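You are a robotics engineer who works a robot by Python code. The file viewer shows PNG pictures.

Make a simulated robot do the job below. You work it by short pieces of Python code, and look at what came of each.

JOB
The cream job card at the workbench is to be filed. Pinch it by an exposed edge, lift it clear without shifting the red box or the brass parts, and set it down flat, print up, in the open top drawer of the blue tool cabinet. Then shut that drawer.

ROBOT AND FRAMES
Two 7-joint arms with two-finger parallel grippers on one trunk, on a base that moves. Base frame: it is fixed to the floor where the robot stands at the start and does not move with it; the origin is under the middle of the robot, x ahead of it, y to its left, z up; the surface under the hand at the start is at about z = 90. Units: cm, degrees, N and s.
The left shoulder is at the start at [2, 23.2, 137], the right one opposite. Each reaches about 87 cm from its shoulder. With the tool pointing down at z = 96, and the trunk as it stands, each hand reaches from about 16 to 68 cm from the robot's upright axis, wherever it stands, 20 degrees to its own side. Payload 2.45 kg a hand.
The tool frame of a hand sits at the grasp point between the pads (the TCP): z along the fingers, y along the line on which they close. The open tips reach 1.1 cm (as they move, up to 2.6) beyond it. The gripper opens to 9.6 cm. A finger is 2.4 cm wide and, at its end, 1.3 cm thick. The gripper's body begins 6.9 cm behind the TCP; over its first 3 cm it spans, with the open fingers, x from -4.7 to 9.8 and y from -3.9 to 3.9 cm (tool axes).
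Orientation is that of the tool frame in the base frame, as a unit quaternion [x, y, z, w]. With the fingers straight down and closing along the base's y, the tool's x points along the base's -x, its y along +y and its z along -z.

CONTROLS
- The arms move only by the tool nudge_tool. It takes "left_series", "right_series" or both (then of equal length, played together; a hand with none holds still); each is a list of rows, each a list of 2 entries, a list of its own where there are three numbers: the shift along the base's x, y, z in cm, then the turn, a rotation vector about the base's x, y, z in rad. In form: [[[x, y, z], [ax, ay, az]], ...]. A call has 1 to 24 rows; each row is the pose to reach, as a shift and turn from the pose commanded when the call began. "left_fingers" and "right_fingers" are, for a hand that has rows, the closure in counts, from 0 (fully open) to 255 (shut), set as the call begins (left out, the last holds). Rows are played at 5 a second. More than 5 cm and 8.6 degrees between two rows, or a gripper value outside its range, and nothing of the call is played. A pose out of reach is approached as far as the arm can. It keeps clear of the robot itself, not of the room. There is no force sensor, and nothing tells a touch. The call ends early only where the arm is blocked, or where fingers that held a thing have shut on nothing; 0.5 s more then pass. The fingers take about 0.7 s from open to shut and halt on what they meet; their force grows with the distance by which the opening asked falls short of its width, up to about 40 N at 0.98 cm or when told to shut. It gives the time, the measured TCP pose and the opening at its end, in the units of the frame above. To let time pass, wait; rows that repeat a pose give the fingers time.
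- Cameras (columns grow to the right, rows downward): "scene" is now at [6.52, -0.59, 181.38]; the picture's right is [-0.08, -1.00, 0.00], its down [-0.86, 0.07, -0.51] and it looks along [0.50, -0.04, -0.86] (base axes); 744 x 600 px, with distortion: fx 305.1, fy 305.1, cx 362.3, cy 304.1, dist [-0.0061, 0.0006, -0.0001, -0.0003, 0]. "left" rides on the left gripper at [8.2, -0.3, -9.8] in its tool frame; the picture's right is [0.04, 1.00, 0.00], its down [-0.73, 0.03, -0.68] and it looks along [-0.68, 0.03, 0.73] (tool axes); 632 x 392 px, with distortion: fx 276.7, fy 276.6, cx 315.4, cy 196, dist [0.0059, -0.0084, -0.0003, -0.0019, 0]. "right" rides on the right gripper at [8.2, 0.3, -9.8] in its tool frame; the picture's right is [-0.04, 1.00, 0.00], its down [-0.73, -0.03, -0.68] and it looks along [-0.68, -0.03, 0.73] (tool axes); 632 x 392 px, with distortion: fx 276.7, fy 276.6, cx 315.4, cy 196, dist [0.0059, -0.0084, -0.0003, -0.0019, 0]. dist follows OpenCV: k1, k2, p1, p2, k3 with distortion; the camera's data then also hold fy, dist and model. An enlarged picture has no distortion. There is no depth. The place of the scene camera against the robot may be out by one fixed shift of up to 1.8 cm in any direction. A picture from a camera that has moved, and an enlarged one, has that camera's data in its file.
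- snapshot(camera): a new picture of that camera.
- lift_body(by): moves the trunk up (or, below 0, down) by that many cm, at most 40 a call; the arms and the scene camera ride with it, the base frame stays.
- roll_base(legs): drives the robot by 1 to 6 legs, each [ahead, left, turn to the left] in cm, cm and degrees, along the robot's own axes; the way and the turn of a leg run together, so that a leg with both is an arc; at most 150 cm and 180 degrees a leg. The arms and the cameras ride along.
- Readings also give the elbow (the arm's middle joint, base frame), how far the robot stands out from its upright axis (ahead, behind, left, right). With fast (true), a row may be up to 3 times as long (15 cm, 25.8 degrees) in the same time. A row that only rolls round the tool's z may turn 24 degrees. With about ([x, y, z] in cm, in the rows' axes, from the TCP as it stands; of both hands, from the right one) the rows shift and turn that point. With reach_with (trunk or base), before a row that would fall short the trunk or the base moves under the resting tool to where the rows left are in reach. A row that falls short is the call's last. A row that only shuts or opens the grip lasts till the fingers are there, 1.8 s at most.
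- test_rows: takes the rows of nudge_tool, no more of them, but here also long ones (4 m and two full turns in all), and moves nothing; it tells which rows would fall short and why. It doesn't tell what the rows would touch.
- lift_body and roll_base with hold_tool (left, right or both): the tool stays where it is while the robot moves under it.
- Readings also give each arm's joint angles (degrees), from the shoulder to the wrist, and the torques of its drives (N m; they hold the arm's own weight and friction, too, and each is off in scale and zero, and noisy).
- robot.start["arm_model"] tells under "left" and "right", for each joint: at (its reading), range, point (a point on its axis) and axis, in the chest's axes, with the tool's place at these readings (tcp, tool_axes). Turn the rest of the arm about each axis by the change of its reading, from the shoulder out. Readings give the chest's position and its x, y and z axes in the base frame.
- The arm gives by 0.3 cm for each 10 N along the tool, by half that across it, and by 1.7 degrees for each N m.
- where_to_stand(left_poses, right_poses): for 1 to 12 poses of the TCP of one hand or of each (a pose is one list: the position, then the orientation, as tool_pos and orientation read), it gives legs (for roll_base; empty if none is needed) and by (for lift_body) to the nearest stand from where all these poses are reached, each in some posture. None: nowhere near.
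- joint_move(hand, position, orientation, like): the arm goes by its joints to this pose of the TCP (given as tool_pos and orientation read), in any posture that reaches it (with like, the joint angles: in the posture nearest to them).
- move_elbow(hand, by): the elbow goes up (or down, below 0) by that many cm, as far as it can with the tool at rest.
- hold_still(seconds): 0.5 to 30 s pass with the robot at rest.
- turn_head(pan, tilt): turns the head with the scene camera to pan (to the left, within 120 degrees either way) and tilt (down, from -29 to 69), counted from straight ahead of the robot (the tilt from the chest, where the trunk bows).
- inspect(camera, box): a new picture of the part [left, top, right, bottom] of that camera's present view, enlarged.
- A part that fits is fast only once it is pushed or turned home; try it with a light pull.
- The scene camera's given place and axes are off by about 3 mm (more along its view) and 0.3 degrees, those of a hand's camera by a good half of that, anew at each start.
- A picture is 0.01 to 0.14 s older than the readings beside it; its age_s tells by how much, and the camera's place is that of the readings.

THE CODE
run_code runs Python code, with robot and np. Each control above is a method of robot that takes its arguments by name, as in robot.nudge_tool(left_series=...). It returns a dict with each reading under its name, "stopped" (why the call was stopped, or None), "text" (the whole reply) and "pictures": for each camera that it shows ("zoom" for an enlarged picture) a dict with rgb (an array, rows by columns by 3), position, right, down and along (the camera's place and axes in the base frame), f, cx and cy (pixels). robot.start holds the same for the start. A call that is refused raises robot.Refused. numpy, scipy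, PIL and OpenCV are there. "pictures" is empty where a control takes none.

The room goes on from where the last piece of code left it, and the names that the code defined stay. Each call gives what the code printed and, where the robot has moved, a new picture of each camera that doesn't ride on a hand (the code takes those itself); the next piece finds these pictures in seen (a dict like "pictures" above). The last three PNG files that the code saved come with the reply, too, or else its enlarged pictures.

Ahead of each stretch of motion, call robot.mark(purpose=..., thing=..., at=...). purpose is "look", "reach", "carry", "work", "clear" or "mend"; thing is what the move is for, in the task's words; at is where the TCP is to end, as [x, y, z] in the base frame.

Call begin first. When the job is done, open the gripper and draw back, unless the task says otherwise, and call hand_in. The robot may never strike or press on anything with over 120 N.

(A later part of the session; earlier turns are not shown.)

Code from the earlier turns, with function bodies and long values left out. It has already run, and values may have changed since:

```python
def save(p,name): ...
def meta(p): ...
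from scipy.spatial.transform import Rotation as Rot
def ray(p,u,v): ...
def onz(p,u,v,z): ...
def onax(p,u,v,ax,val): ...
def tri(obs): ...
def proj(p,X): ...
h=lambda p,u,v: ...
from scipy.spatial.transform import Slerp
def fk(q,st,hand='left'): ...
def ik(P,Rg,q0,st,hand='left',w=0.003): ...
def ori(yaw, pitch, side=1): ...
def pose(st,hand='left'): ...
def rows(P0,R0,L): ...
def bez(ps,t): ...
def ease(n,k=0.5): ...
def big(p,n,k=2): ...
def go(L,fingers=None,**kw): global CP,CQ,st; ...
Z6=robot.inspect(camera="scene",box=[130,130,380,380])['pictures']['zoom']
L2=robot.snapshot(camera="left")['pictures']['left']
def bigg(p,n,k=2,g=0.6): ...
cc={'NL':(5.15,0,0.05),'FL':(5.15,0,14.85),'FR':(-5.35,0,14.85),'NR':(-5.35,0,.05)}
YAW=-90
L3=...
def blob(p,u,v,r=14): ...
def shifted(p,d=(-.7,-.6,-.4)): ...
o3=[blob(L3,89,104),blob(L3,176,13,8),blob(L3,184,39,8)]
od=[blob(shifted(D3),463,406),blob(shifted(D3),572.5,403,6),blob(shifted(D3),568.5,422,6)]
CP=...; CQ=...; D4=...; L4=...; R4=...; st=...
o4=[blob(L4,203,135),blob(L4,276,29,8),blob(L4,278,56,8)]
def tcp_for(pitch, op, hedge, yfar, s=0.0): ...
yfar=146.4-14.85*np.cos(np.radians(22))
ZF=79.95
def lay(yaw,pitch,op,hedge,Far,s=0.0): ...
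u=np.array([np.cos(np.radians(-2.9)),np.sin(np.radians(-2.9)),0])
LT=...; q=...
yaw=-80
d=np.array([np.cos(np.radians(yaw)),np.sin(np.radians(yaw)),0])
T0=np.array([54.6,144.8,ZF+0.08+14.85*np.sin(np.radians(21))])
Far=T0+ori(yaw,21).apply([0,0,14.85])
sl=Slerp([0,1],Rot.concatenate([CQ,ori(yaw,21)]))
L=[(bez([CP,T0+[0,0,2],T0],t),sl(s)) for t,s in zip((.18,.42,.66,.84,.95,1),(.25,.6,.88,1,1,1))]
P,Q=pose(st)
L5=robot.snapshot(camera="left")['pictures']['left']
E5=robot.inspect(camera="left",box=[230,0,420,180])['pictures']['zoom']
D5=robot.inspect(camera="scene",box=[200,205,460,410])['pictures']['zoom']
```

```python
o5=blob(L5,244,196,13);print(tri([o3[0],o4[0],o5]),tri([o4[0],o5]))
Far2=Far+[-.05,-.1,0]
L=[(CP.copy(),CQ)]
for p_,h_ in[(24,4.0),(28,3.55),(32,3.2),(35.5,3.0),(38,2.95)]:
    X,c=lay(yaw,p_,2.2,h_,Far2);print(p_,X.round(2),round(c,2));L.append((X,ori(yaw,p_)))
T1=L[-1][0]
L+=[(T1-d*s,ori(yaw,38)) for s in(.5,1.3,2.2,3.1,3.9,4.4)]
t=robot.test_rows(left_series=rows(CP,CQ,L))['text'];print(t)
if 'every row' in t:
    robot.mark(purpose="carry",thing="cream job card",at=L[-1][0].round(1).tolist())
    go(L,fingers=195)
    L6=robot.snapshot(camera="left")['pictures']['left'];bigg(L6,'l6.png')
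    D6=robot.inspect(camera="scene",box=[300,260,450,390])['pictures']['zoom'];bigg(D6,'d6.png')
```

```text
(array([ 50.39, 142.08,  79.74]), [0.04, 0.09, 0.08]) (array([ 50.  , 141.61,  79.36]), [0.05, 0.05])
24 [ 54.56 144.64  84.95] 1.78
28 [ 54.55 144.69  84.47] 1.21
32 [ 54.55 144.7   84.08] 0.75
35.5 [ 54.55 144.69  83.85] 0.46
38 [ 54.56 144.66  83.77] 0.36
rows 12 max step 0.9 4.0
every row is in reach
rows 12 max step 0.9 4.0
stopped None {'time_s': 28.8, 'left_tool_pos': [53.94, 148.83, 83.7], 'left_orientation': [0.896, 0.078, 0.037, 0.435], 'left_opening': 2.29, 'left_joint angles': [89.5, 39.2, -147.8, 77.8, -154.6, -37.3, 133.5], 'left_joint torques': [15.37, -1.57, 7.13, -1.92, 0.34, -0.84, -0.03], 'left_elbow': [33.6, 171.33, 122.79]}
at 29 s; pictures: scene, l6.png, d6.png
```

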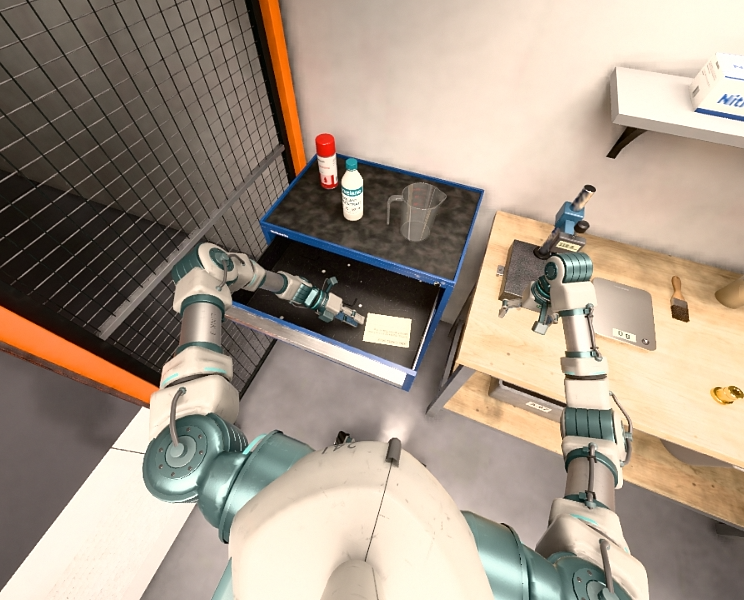

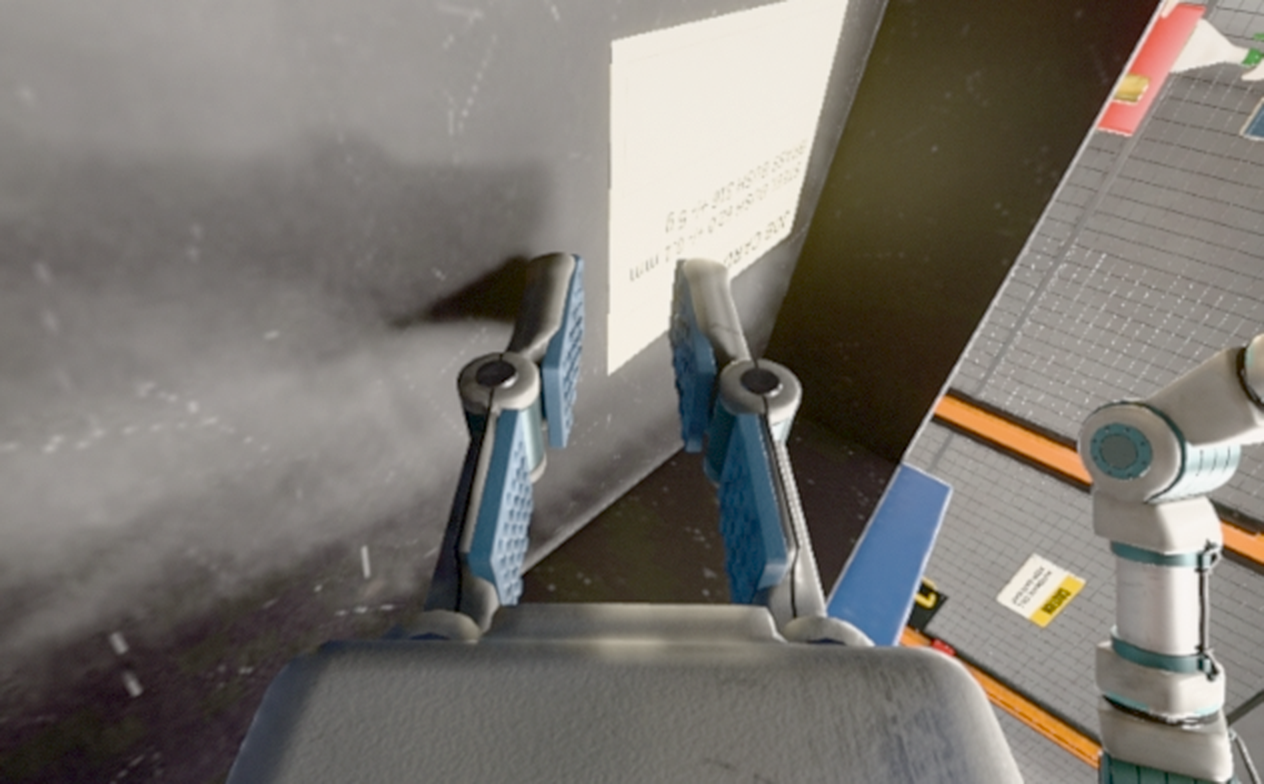

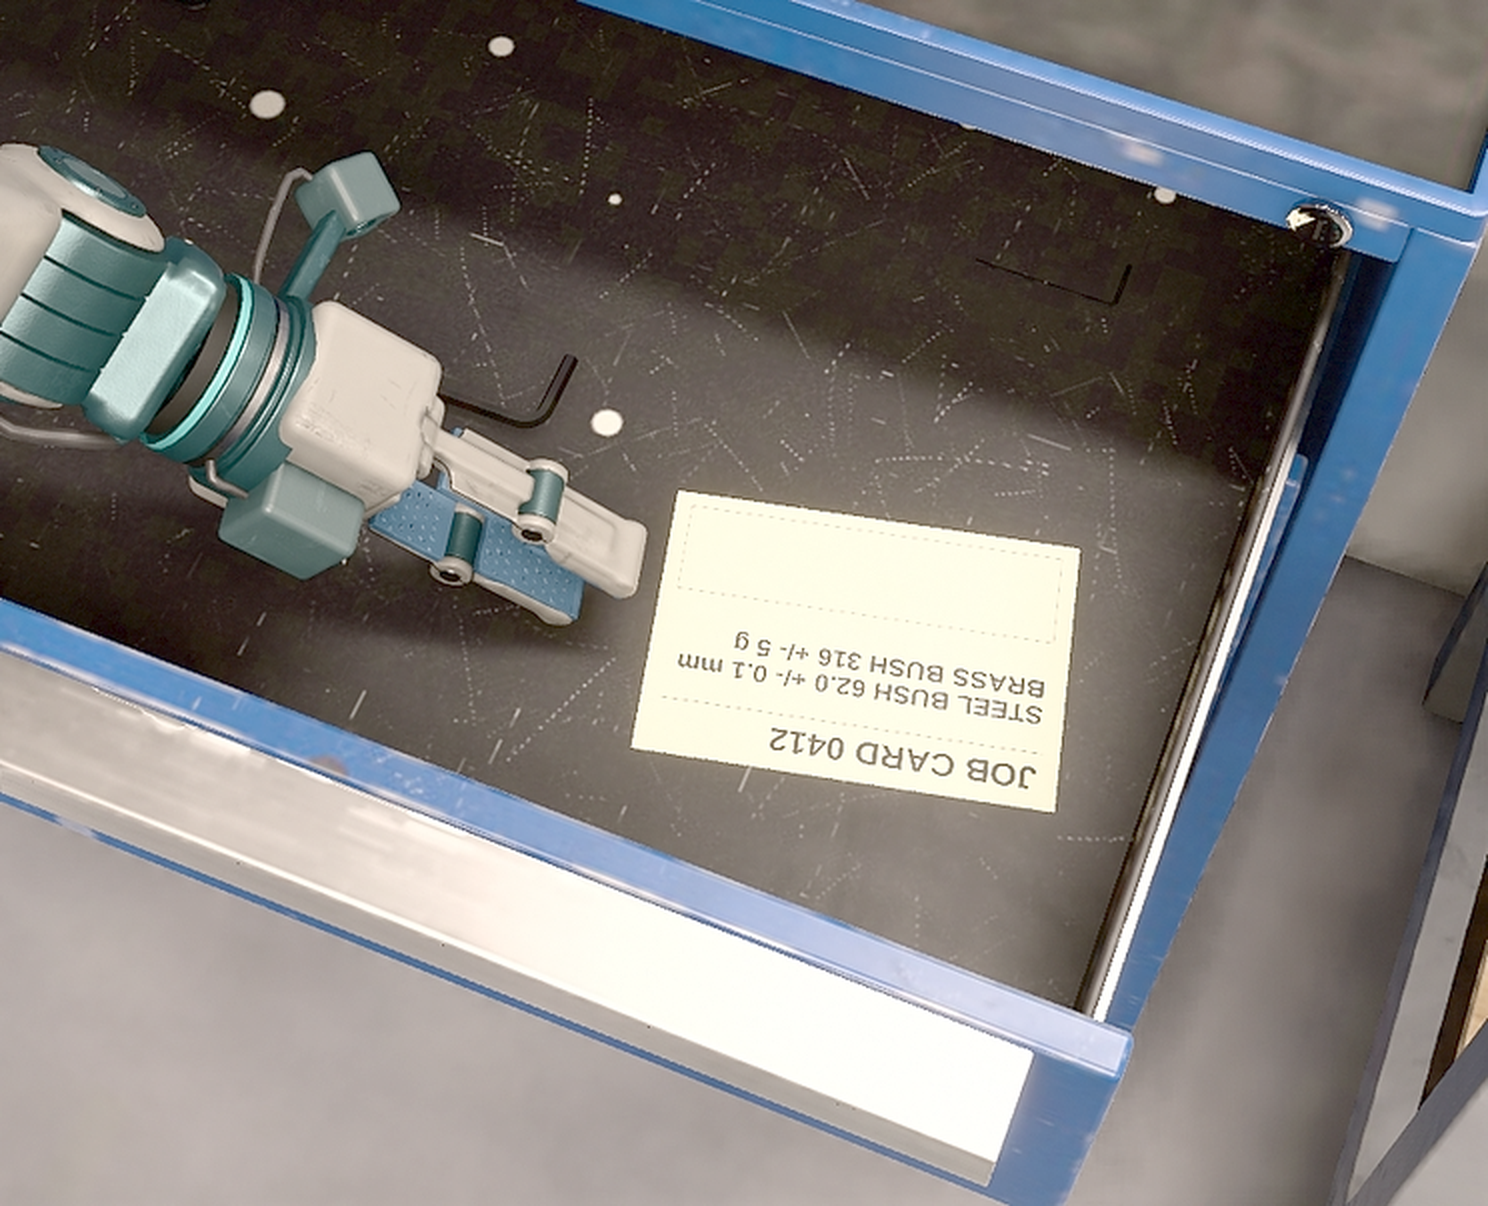

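```python
robot.mark(purpose="clear",thing="cream job card",at=[54,149,96.7])
st=robot.lift_body(by=13);print(st['text']);CP,CQ=pose(st)
D7=robot.inspect(camera="scene",box=[215,225,465,415])['pictures']['zoom'];bigg(D7,'d7.png',g=.9)
def path(py,pp,yy,n=16):
    S_=np.array([30.8+(yy-140)*.05,yy,92.0]);sl=Slerp([0,1],Rot.concatenate([CQ,ori(py,pp)]))
    return [(bez([CP,CP+[-3,-2,10],S_+[0,0,13],S_+[-1,0,9],S_],t),sl(min(1,t*1.3))) for t in ease(n)],S_
for (py,pp,yy) in[(-45,25,140),(-45,10,140),(-35,25,145),(-55,20,136),(-40,35,145),(-25,35,150),(-50,30,134)]:
    LT,S_=path(py,pp,yy)
    LT+=[(S_+u*k,ori(py,pp)) for k in(8,16,24,33)]
    print(py,pp,yy,robot.test_rows(left_series=rows(CP,CQ,LT))['text'])
RP,RQ=pose(st,'right')
for yy in(134,142):
    S_=np.array([32.5,yy,93.0])
    LT=[(bez([RP,[40,115,112],S_+[-1,0,12],S_],t),RQ) for t in ease(14)]+[(S_+u*k,RQ) for k in(8,16,24,32)]
    print('right',yy,robot.test_rows(right_series=rows(RP,RQ,LT))['text'])
```

```text
time_s: 30.9
left_tool_pos: [53.83, 148.77, 96.63]
left_orientation: [0.896, 0.078, 0.036, 0.435]
left_opening: 2.29
left_joint angles: [88.4, 39.2, -147.0, 77.2, -155.8, -37.5, 134.5]
left_joint torques: [15.68, -0.7, 6.79, -1.86, 0.28, -0.67, 0.05]
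left_elbow: [33.33, 171.29, 135.42]
right_tool_pos: [60.94, 103.42, 112.82]
right_orientation: [0.004, 1.0, -0.001, -0.001]
right_opening: 9.62
right_joint angles: [53.9, 22.5, -31.6, 77.1, 43.0, -115.7, 25.4]
right_joint torques: [20.48, 1.86, 5.43, 4.46, 0.18, 0.08, -0.1]
right_elbow: [32.72, 92.69, 121.99]
trunk travel left (down, up): [-55.6, 1.0]
robot x, y, heading: [3.44, 127.61, -0.4]
stands out: [62.9, 27.8, 51.6, 42.7]
chest position: [4.02, 127.82, 138.84]
chest axes: [[1.0, -0.0064, -0.0042], [0.0064, 1.0, -0.0006], [0.0042, 0.0006, 1.0]]
head pan, tilt: [20.0, 57.9]
rows 20 max step 9.0 3.8
-45 25 140 every row is in reach
rows 20 max step 9.0 4.54
-45 10 140 every row is in reach
rows 20 max step 9.0 4.75
-35 25 145 every row is in reach
rows 20 max step 9.0 3.14
-55 20 136 every row is in reach
rows 20 max step 9.0 4.08
-40 35 145 every row is in reach
rows 20 max step 9.0 5.59
-25 35 150 every row is in reach
rows 20 max step 9.0 3.16
-50 30 134 every row is in reach
rows 18 max step 8.0 0.0
right 134 right hand would fall short: row 18 (row 18: the arm is stretched; short by 4.5 cm and 0.0 degrees; the last pose is in reach with the trunk moved by -15.0 cm; with reach_with the robot looks for a place from which the rows are in reach)
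rows 18 max step 8.0 0.0
right 142 right hand would fall short: row 17, 18 (row 17: joint 2 at its end (1 is at the shoulder); short by 1.7 cm and 0.0 degrees; no clear posture reaches the last pose from here; it does with the base 10.0 cm ahead and 0.0 to the left and the trunk moved by -15.0; with reach_with the robot looks for a place from which the rows are in reach)
at 31 s; pictures: scene, d7.png
```

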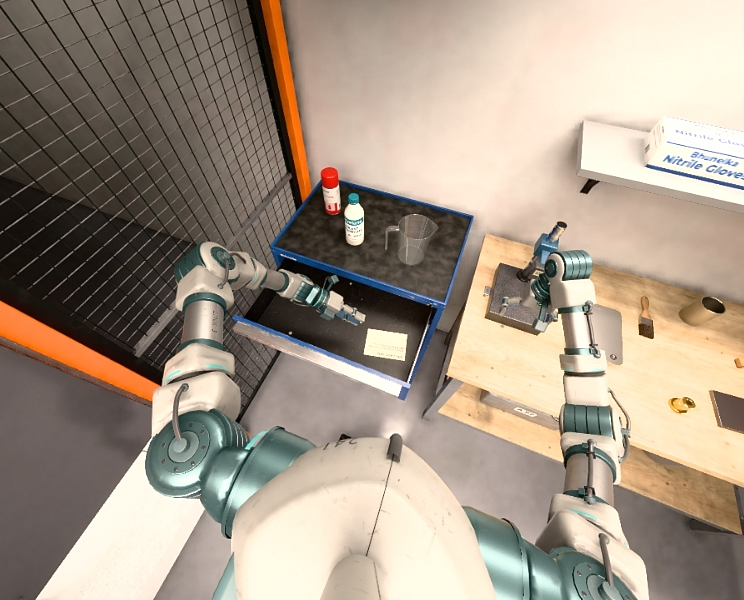

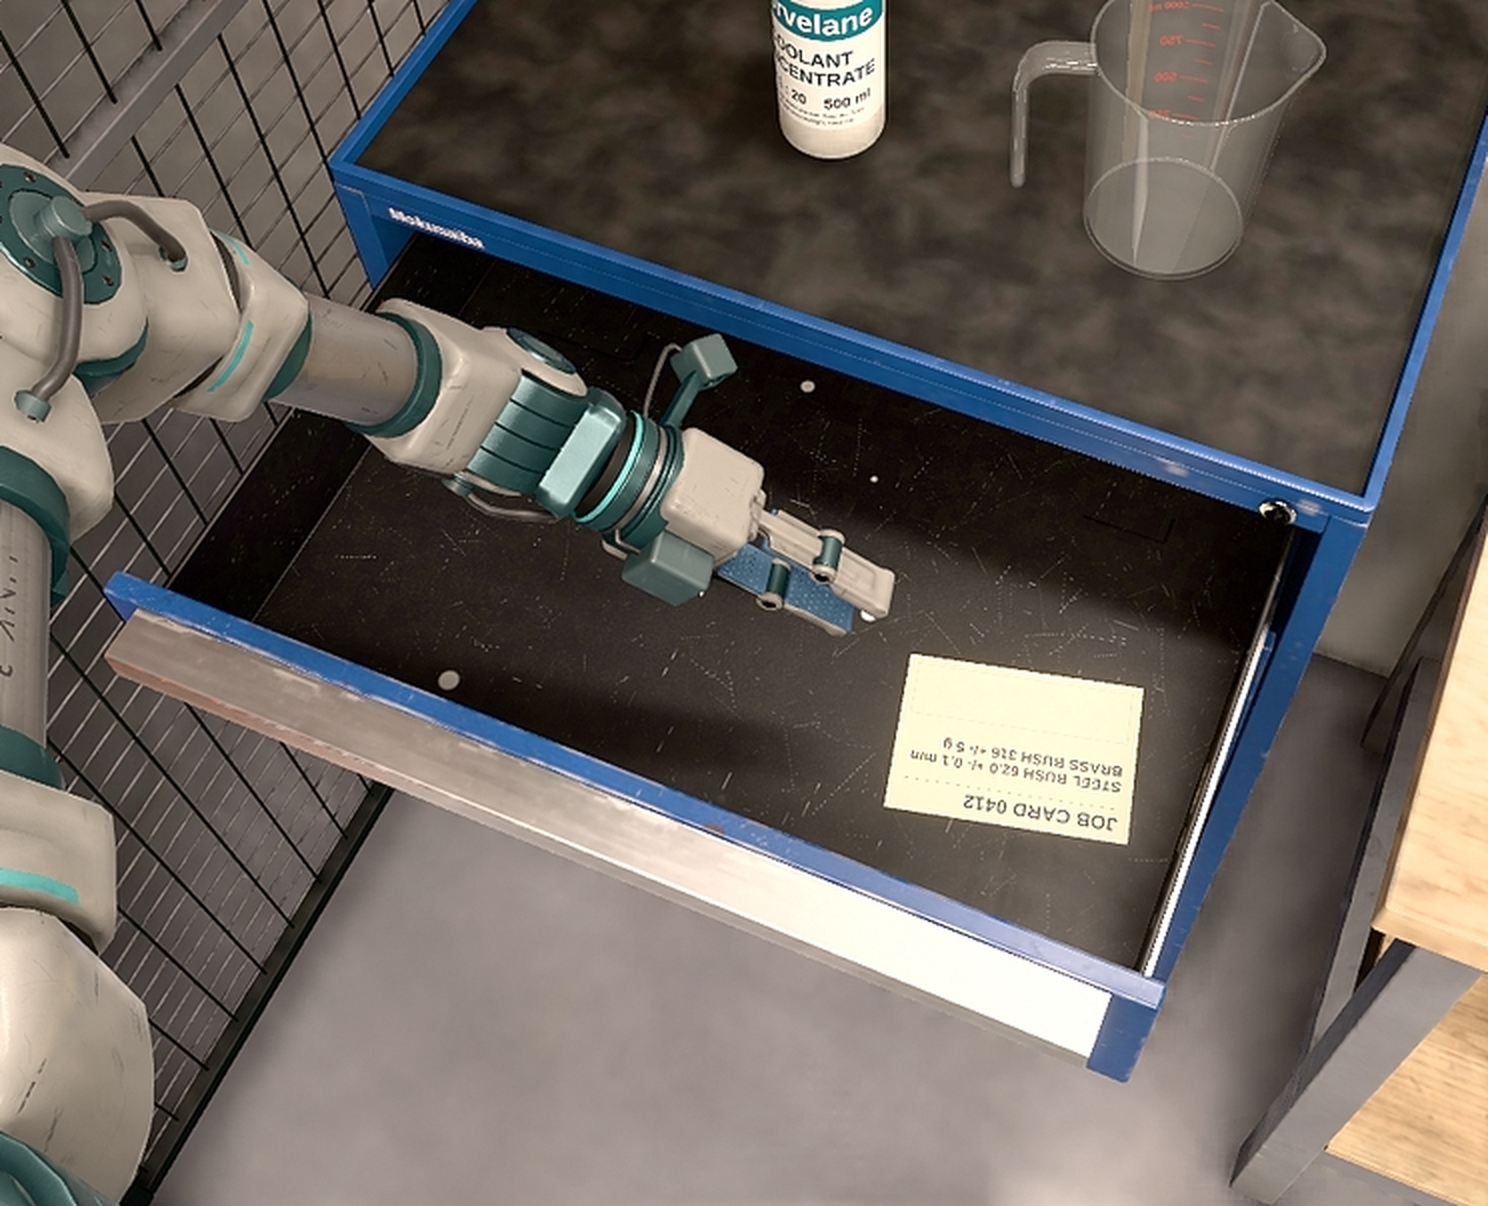

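```python
S7=seen['scene']
def bearing_x(a,b):
    (o1,d1),(o2,d2)=ray(*a),ray(*b);t=np.linalg.solve(np.c_[d1[:2],-d2[:2]],(o2-o1)[:2]);return (o1+d1*t[0])[:2].round(1)
print('post centre',bearing_x((S7,60,350),(Z6,300,240)))
py,pp=-25,30;S_=np.array([31.8,151.0,91.8]);QP=ori(py,pp)
sl=Slerp([0,1],Rot.concatenate([CQ,QP]))
LP=[(bez([CP,CP+[-3,-1,6],S_+[1,0,12],S_+[-1.5,0,8],S_],t),sl(min(1,t*1.4))) for t in ease(13)]
pts=np.array([[a,b,c] for a in(-1.2,1.2) for b in(-2.4,2.4) for c in(2.6,-2)]+[[a,b,c] for a in(-4.7,9.8) for b in(-3.9,3.9) for c in(-6.9,-12)])
for p,R in LP:
    X=p+R.apply(pts);s=X@u
    dd=np.hypot(np.maximum(0,np.maximum(28.7-s,s-33.7)),np.maximum(0,X[:,2]-92.9));print(p.round(1),dd.min().round(1))
print(robot.test_rows(left_series=rows(CP,CQ,LP+[(S_+u*k,QP) for k in(8,16,24,33)]))['text'])
```

```text
post centre [ 10.4 152.7]
[ 53.1 148.6  97.7] 7.8
[ 51.6 148.6  98.9] 7.7
[ 49.3 148.7 100. ] 8.0
[ 46.3 149.  101. ] 6.4
[ 42.9 149.4 101.5] 5.3
[ 39.5 149.8 101.5] 5.1
[ 36.5 150.3 101. ] 4.7
[ 34.1 150.6 100. ] 3.8
[ 32.6 150.8  98.5] 3.3
[ 31.7 150.9  96.8] 3.3
[ 31.5 151.   95. ] 3.1
[ 31.6 151.   93.2] 1.6
[ 31.8 151.   91.8] 0.9
rows 17 max step 9.0 7.49
every row is in reach
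at 31 s; pictures: scene
```

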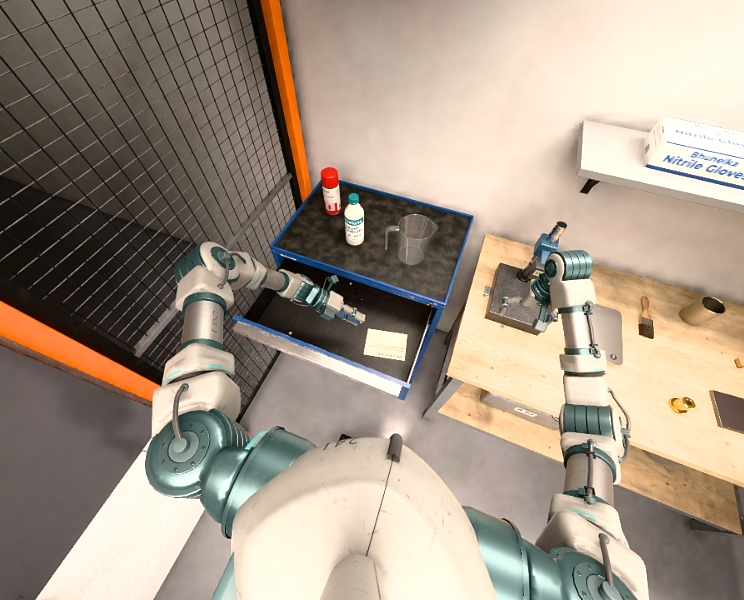

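```python
def azs(p,box):
    a=p['rgb'].astype(int);m=(a[...,0]>200)&(a[...,1]>70)&(a[...,1]<190)&(a[...,2]<90)
    vs,us=np.nonzero(m);k=(us>=box[0])&(us<box[2])&(vs>=box[1])&(vs<box[3])
    az=np.array([np.arctan2(*ray(p,float(a_),float(b_))[1][:2]) for a_,b_ in zip(us[k],vs[k])])
    return np.percentile(az,[2,98])
a1=azs(Z6,(240,120,360,330));a2=azs(S7,(5,290,130,400))
w1,w2=np.diff(a1)[0],np.diff(a2)[0];B=S7['position'][1]-Z6['position'][1]
d2=B*w1/(w2-w1);print(w1,w2,'post y',S7['position'][1]+d2,'width',d2*w2)
print('fence foot',onz(S7,270,365,8).round(0))
```

```text
0.023743369295596548 0.06596072912554464 post y 199.35808883932958 width 4.537312494994919
fence foot [ 53. 205.   8.]
at 31 s; pictures: none, as the robot has not moved
```

```python
robot.mark(purpose="reach",thing="top drawer of the blue tool cabinet",at=S_.tolist())
go(LP,fingers=255);print(st['stands out'])
L8=robot.snapshot(camera="left")['pictures']['left'];bigg(L8,'l8.png',g=.8)
D8=robot.inspect(camera="scene",box=[215,255,465,465])['pictures']['zoom'];bigg(D8,'d8.png',k=1,g=.9)
for X in[(36.4,150,92.5),(36.4,150,90.5),(35.3,128.3,92.5),(35.3,128.3,90.5)]:print(X,proj(L8,X)*2)
```

```text
rows 13 max step 3.46 7.49
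stopped None {'time_s': 35.0, 'left_tool_pos': [31.74, 151.08, 91.79], 'left_orientation': [0.731, 0.464, 0.27, 0.421], 'left_opening': 0.0, 'left_joint angles': [-42.5, 31.2, -7.3, 119.7, -150.0, 12.0, 76.4], 'left_joint torques': [-3.0, 2.76, 4.78, 6.96, -0.09, -1.07, 0.04], 'left_elbow': [-12.27, 168.61, 115.19]}
[62.9, 28.0, 48.3, 42.6]
(36.4, 150, 92.5) [743.30864835 242.88797766]
(36.4, 150, 90.5) [676.94251446 223.96220199]
(35.3, 128.3, 92.5) [736.40623157 491.74998764]
(35.3, 128.3, 90.5) [706.58133505 478.20740058]
at 35 s; pictures: scene, l8.png, d8.png
```

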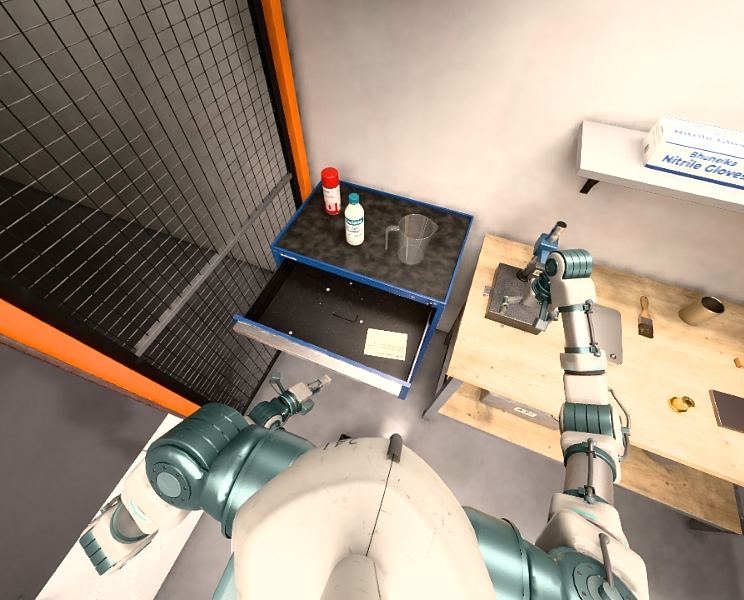

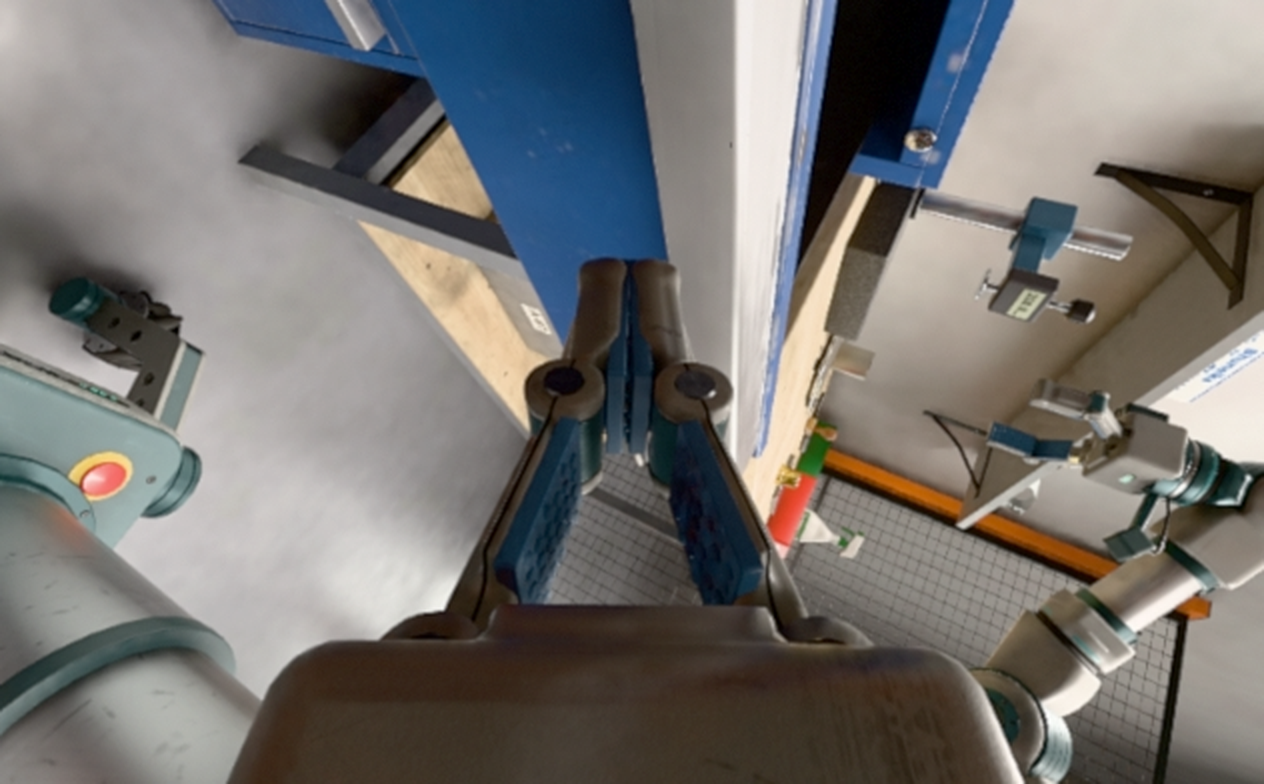

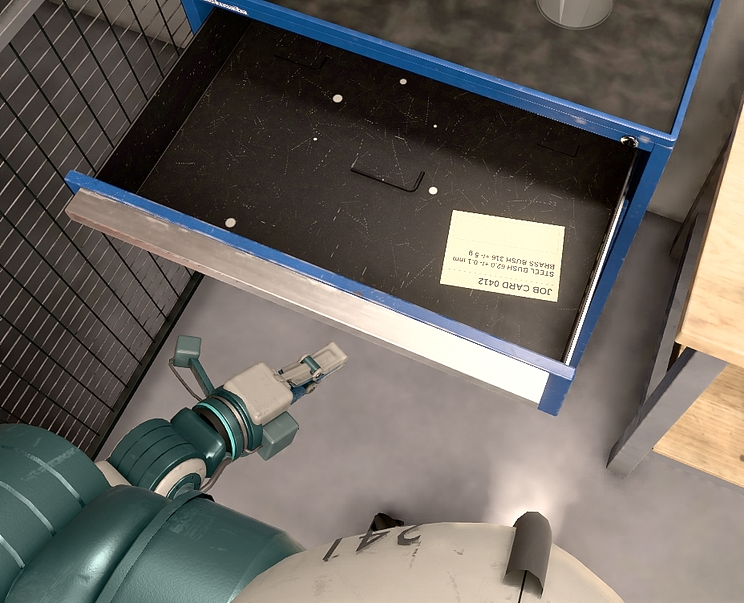

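```python
B0=S_+[0,0,-.2]
ss=[.6,1.3,2.1,3.1,4.5,6.3,8.4,10.6,12.8,15,17.2,19.4,21.6,23.7,25.6,27.2,28.4,29.2,29.6]
robot.mark(purpose="work",thing="top drawer of the blue tool cabinet",at=(B0+u*31.8).round(1).tolist())
go([(B0+u*s,QP) for s in ss])
L9=robot.snapshot(camera="left")['pictures']['left'];bigg(L9,'l9.png',g=.8)
D9=robot.inspect(camera="scene",box=[260,215,465,375])['pictures']['zoom'];bigg(D9,'d9.png',k=2,g=.8)
E9=robot.inspect(camera="right",box=[440,20,632,170])['pictures']['zoom'];bigg(E9,'e9.png',g=.8)
```

```text
rows 19 max step 2.2 0.0
stopped None {'time_s': 39.1, 'left_tool_pos': [61.3, 149.44, 91.65], 'left_orientation': [0.732, 0.462, 0.27, 0.421], 'left_opening': 0.0, 'left_joint angles': [10.0, 22.3, -18.0, 81.3, -133.4, 27.0, 63.7], 'left_joint torques': [10.56, 3.42, 6.42, 7.16, -0.01, -1.36, 0.02], 'left_elbow': [13.8, 162.89, 107.84]}
at 39 s; pictures: scene, l9.png, d9.png, e9.png
```

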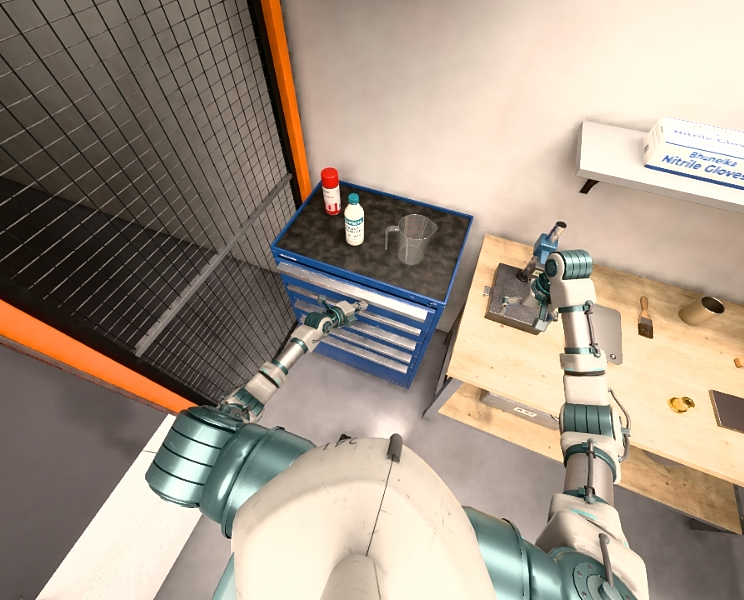

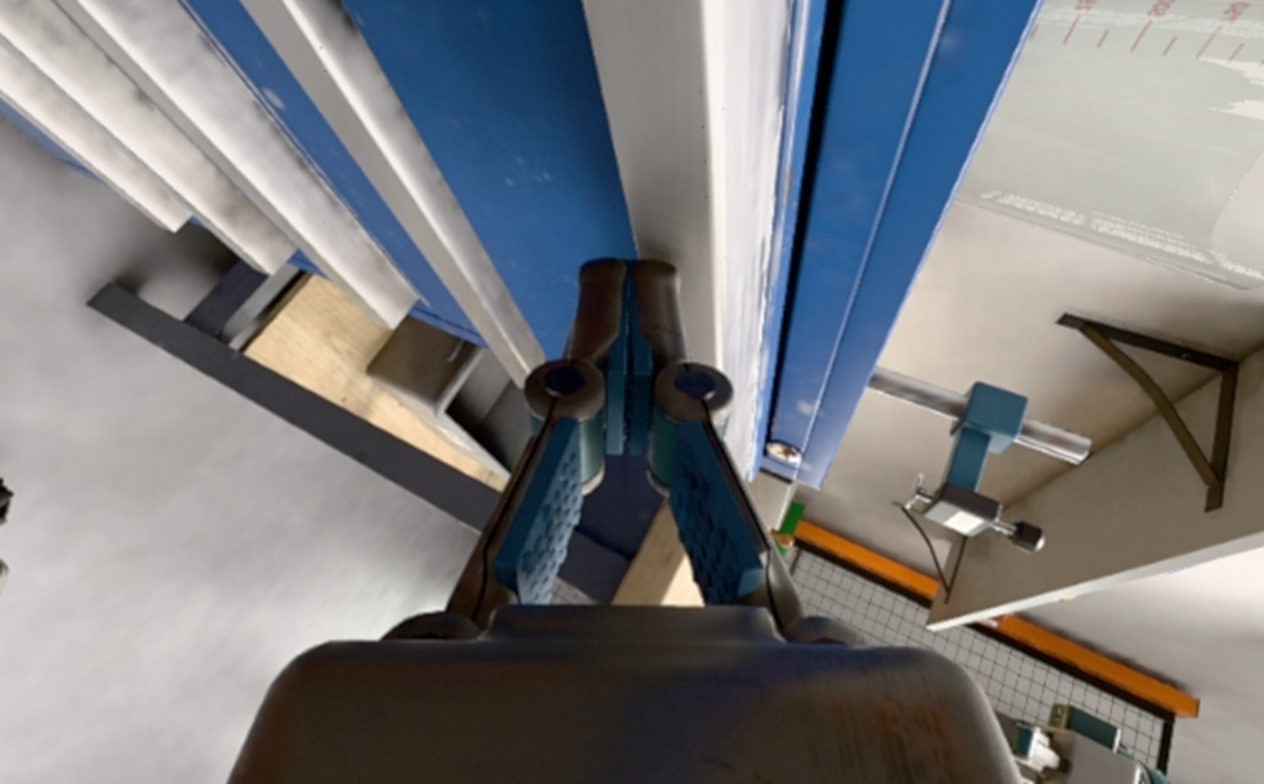

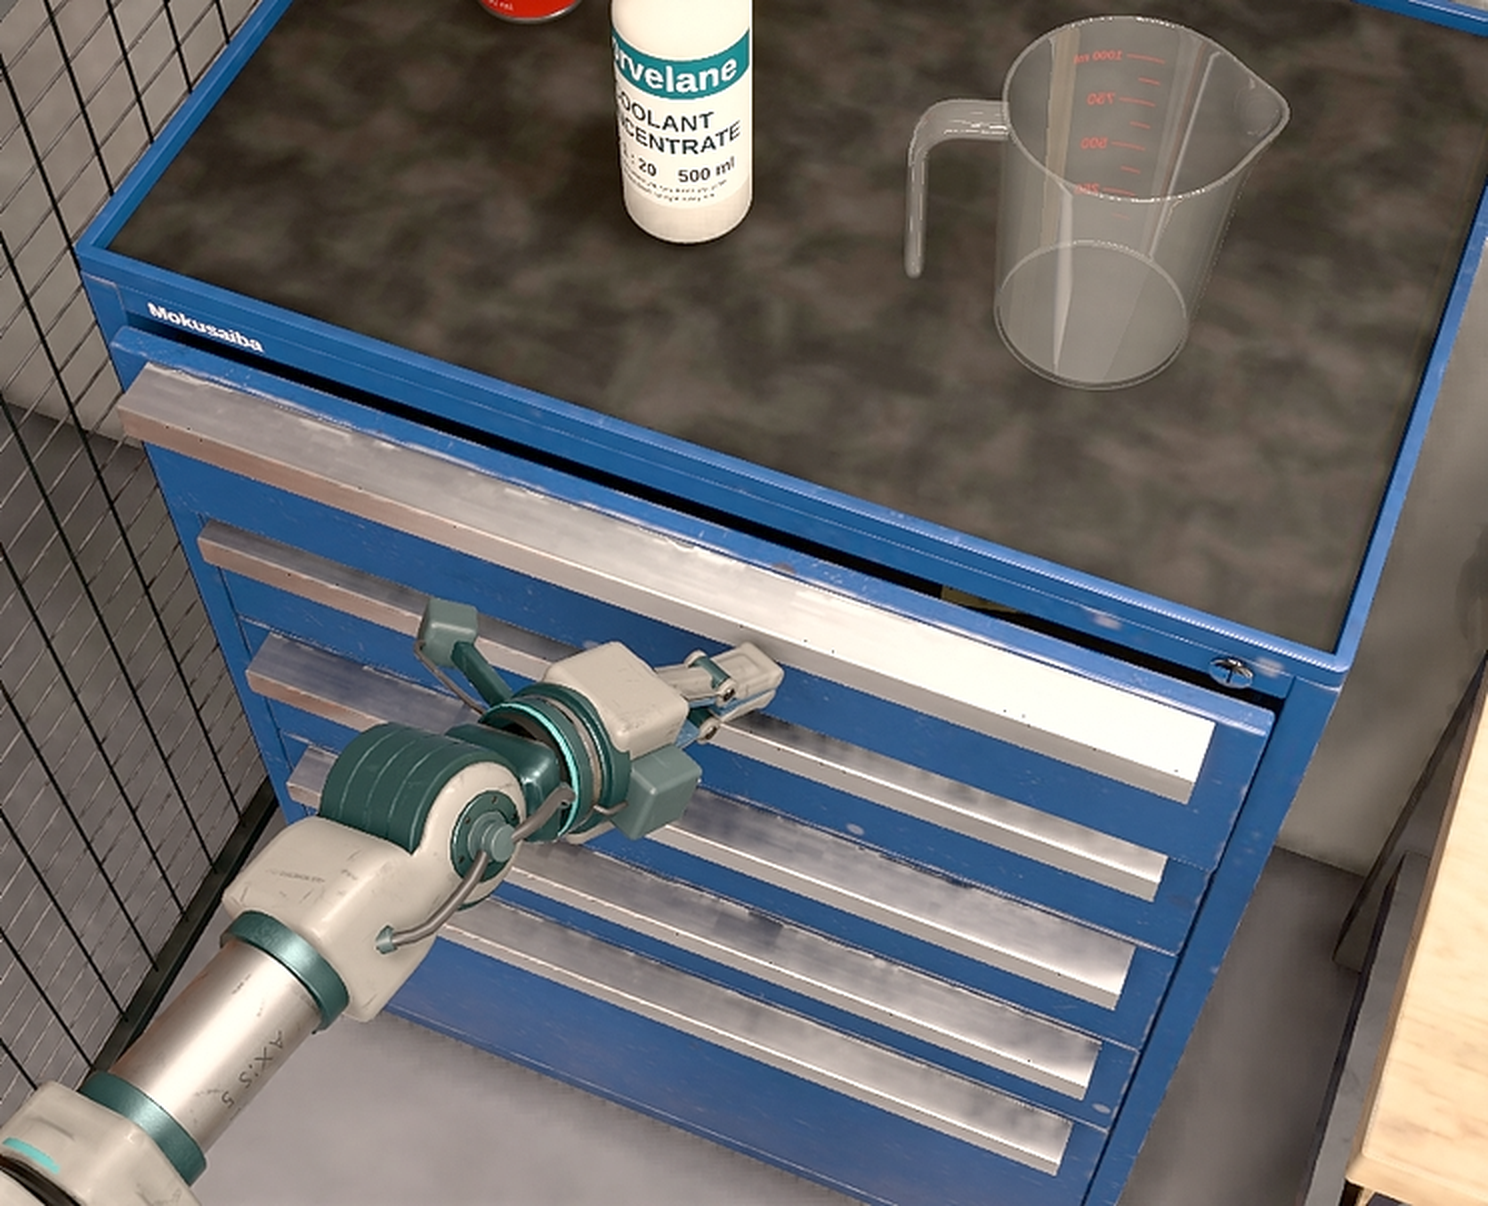

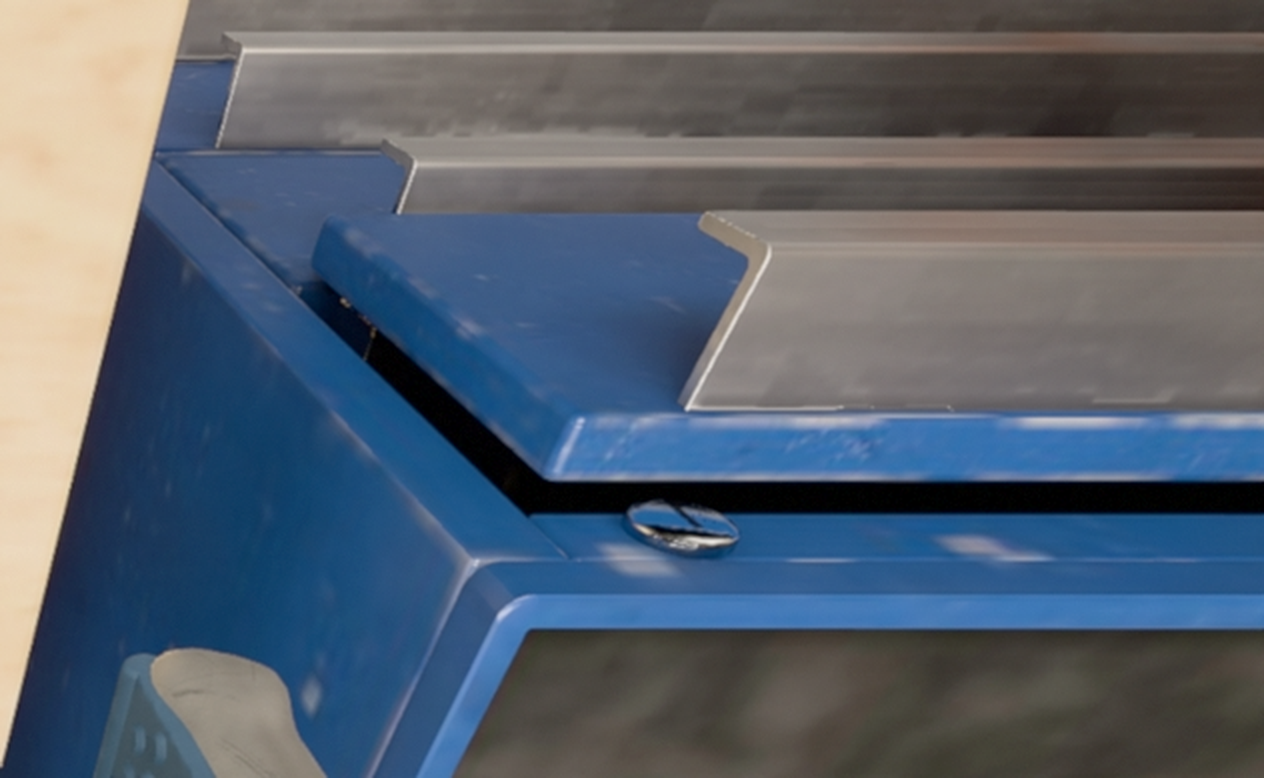

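```python
a=onz(*h(E9,580,414),92.85)@u;b=onz(*h(E9,530,514),93.15)@u;print('left to go',b-a)
rem=min(b-a,2.6)+0.35
go([(B0+u*(29.6+rem*t),QP) for t in(.2,.45,.7,.9,1)]);print('commanded',CP.round(2))
D10=robot.inspect(camera="scene",box=[260,215,465,375])['pictures']['zoom'];bigg(D10,'d10.png',k=1,g=.8)
E10=robot.inspect(camera="right",box=[440,20,632,170])['pictures']['zoom'];bigg(E10,'e10.png',g=.8)
```

```text
left to go 2.2024293109337307
rows 5 max step 0.64 0.0
stopped None {'time_s': 40.4, 'left_tool_pos': [63.42, 149.48, 91.56], 'left_orientation': [0.733, 0.463, 0.268, 0.42], 'left_opening': 0.0, 'left_joint angles': [14.6, 22.2, -20.6, 76.0, -131.0, 26.0, 62.5], 'left_joint torques': [15.04, 3.19, 7.39, 7.08, 0.03, -2.1, -0.08], 'left_elbow': [16.51, 162.71, 108.45]}
commanded [ 63.91 149.37  91.6 ]
at 40 s; pictures: scene, d10.png, e10.png
```

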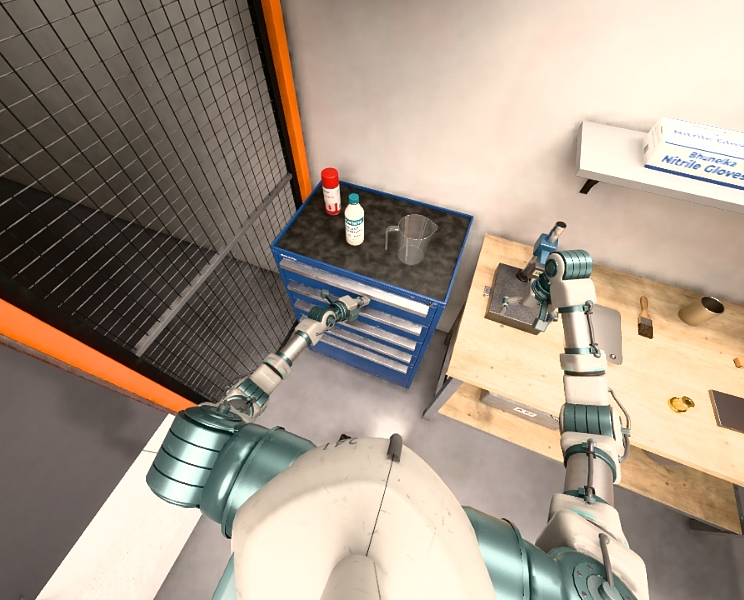

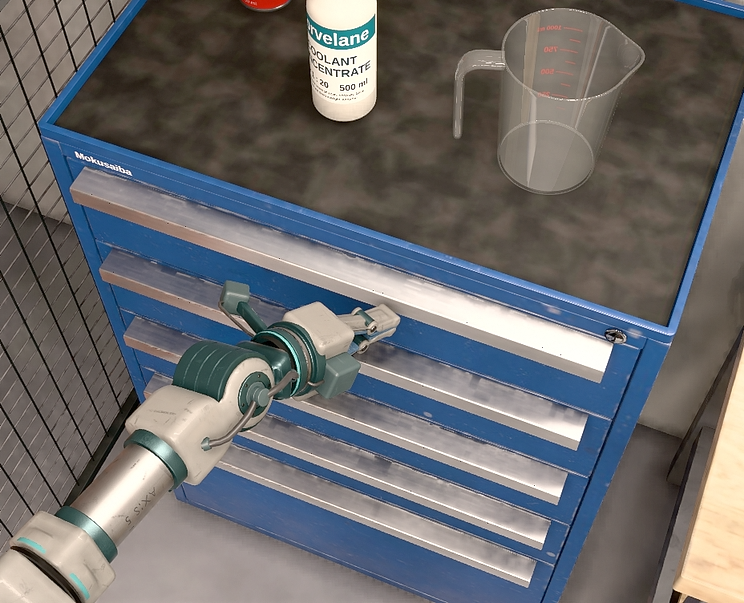

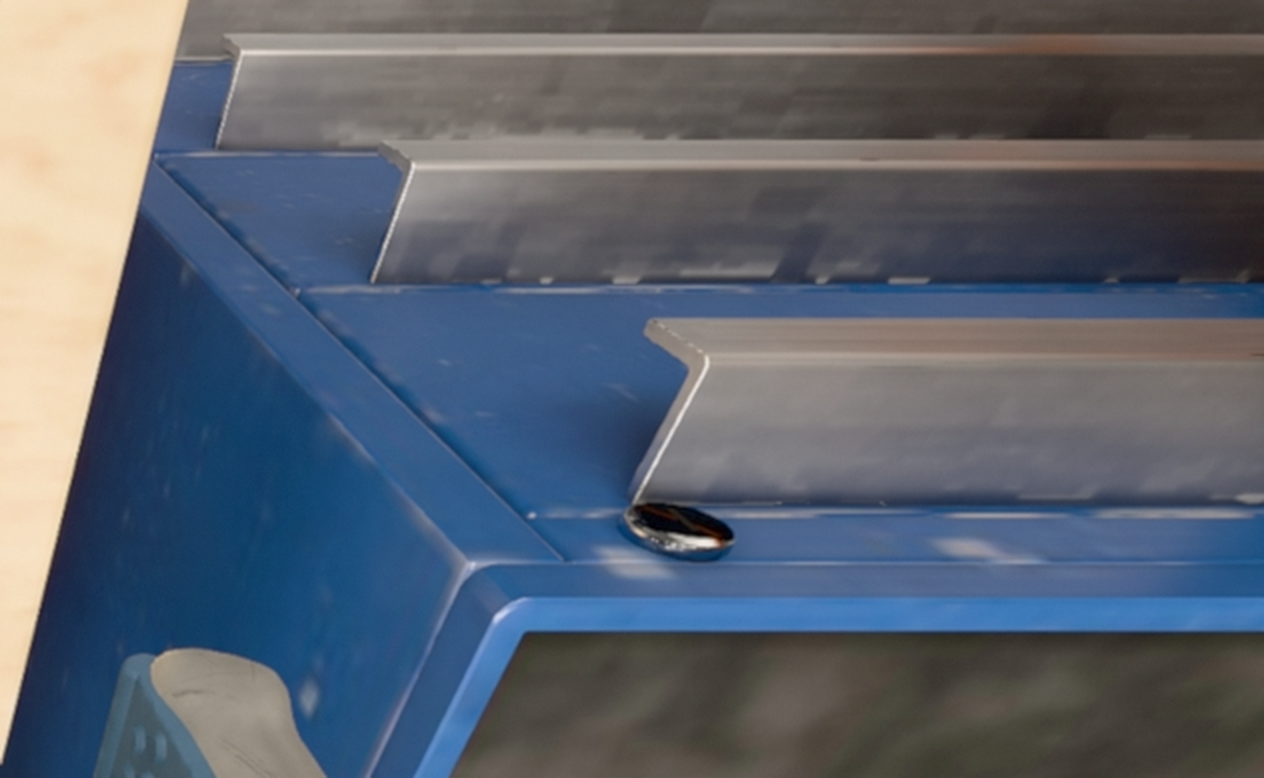

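```python
E0=CP.copy();END=E0-u*17+[0,0,8]
robot.mark(purpose="clear",thing="top drawer of the blue tool cabinet",at=END.round(1).tolist())
go([(E0-u*1.5,QP),(E0-u*4.5+[0,0,1],QP)])
M=CP.copy()
go([(M+(END-M)*t,QP) for t in(.2,.45,.7,.9,1)],fingers=0)
D11=robot.inspect(camera="scene",box=[240,150,500,400])['pictures']['zoom'];bigg(D11,'d11.png',k=1,g=.9)
E11=robot.inspect(camera="right",box=[440,20,632,170])['pictures']['zoom'];bigg(E11,'e11.png',k=1,g=.8)
L11=robot.snapshot(camera="left")['pictures']['left'];bigg(L11,'l11.png',g=.9)
```

```text
rows 2 max step 3.16 0.0
stopped None {'time_s': 41.2, 'left_tool_pos': [59.3, 149.68, 92.79], 'left_orientation': [0.731, 0.464, 0.271, 0.421], 'left_opening': 0.0, 'left_joint angles': [6.2, 23.0, -16.1, 87.3, -136.8, 29.1, 67.0], 'left_joint torques': [9.14, 3.96, 5.72, 7.35, 0.17, -1.05, -0.02], 'left_elbow': [11.93, 163.55, 107.78]}
rows 5 max step 3.58 0.0
stopped None {'time_s': 42.8, 'left_tool_pos': [46.98, 150.23, 99.68], 'left_orientation': [0.731, 0.464, 0.272, 0.42], 'left_opening': 9.55, 'left_joint angles': [-16.6, 26.4, -5.3, 119.4, -146.2, 38.4, 77.8], 'left_joint torques': [3.5, 3.97, 5.45, 6.91, 0.16, -1.21, -0.05], 'left_elbow': [0.14, 165.84, 108.45]}
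at 43 s; pictures: scene, d11.png, e11.png, l11.png
```

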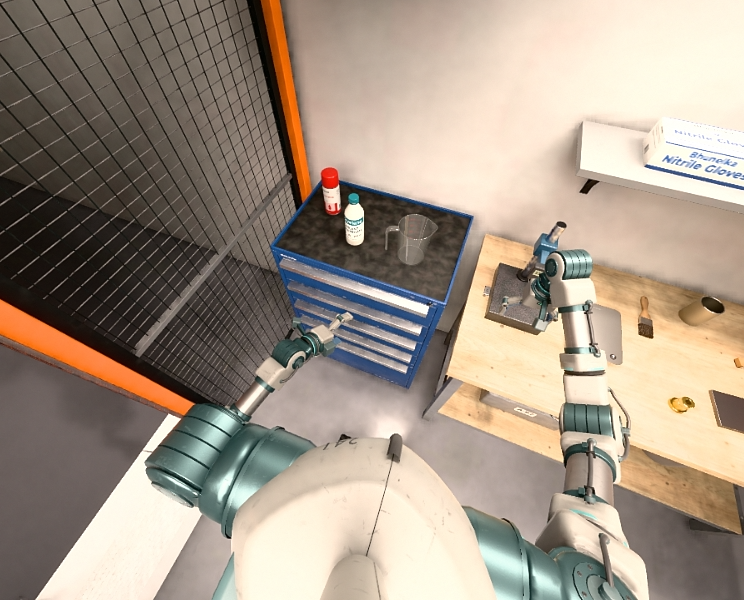

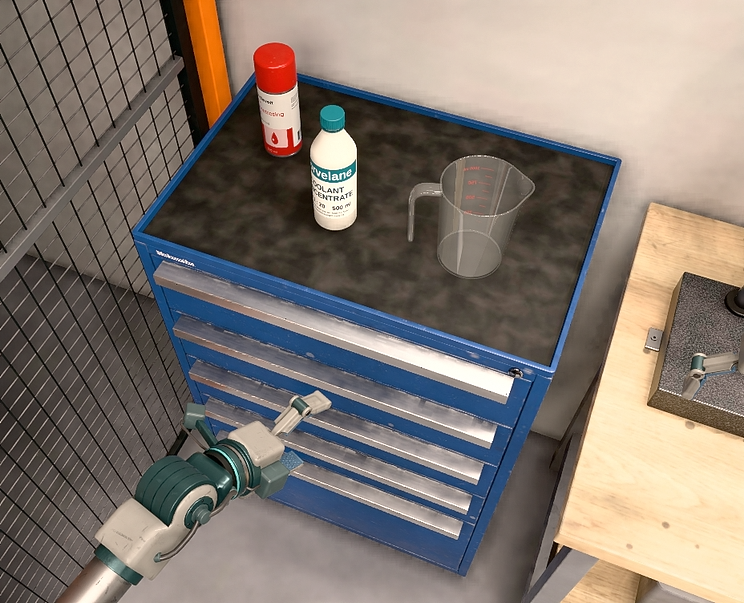

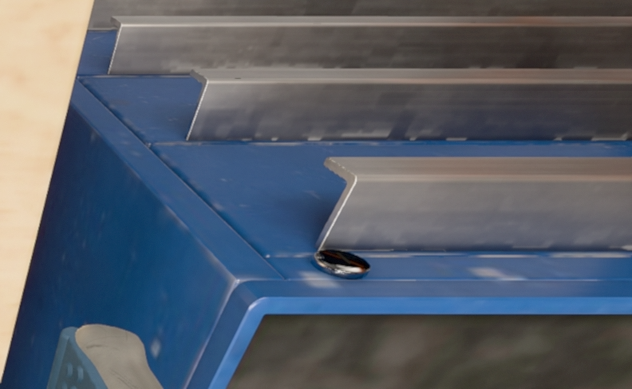

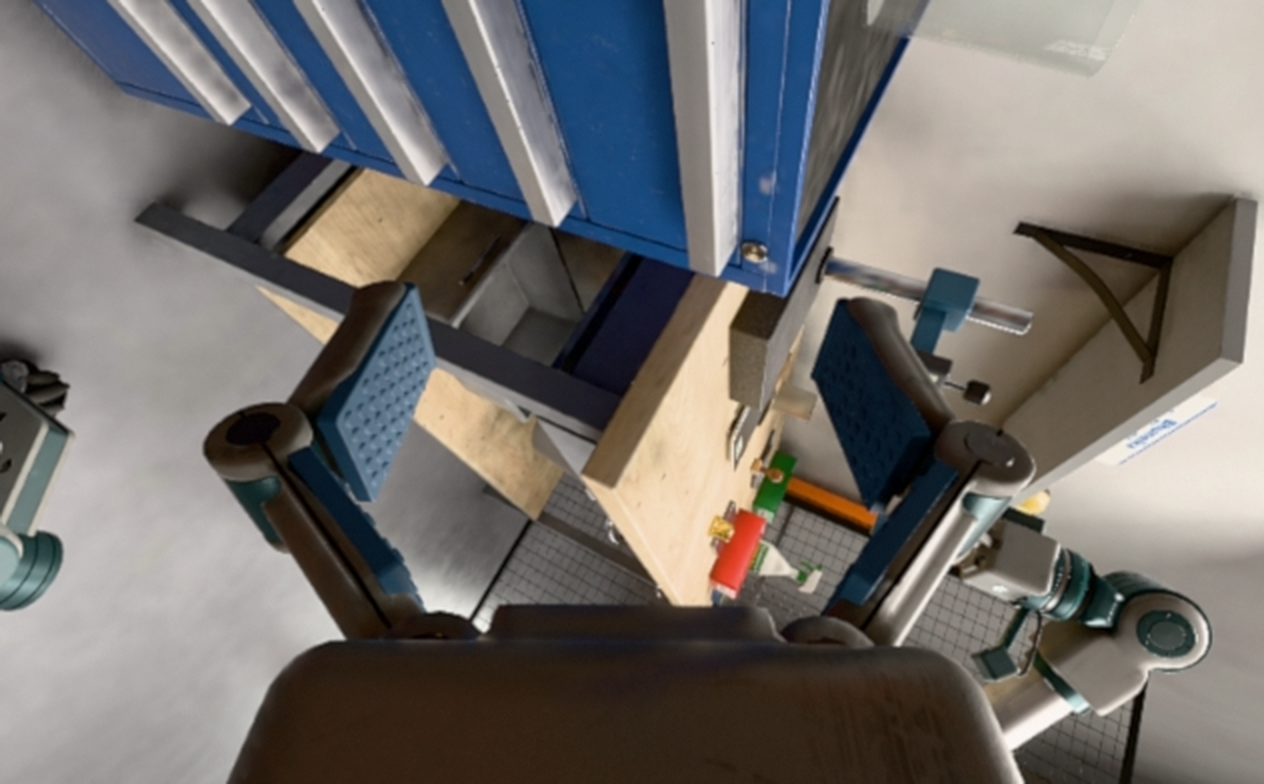

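Request:
hand_in()

```text
Handed in.
```

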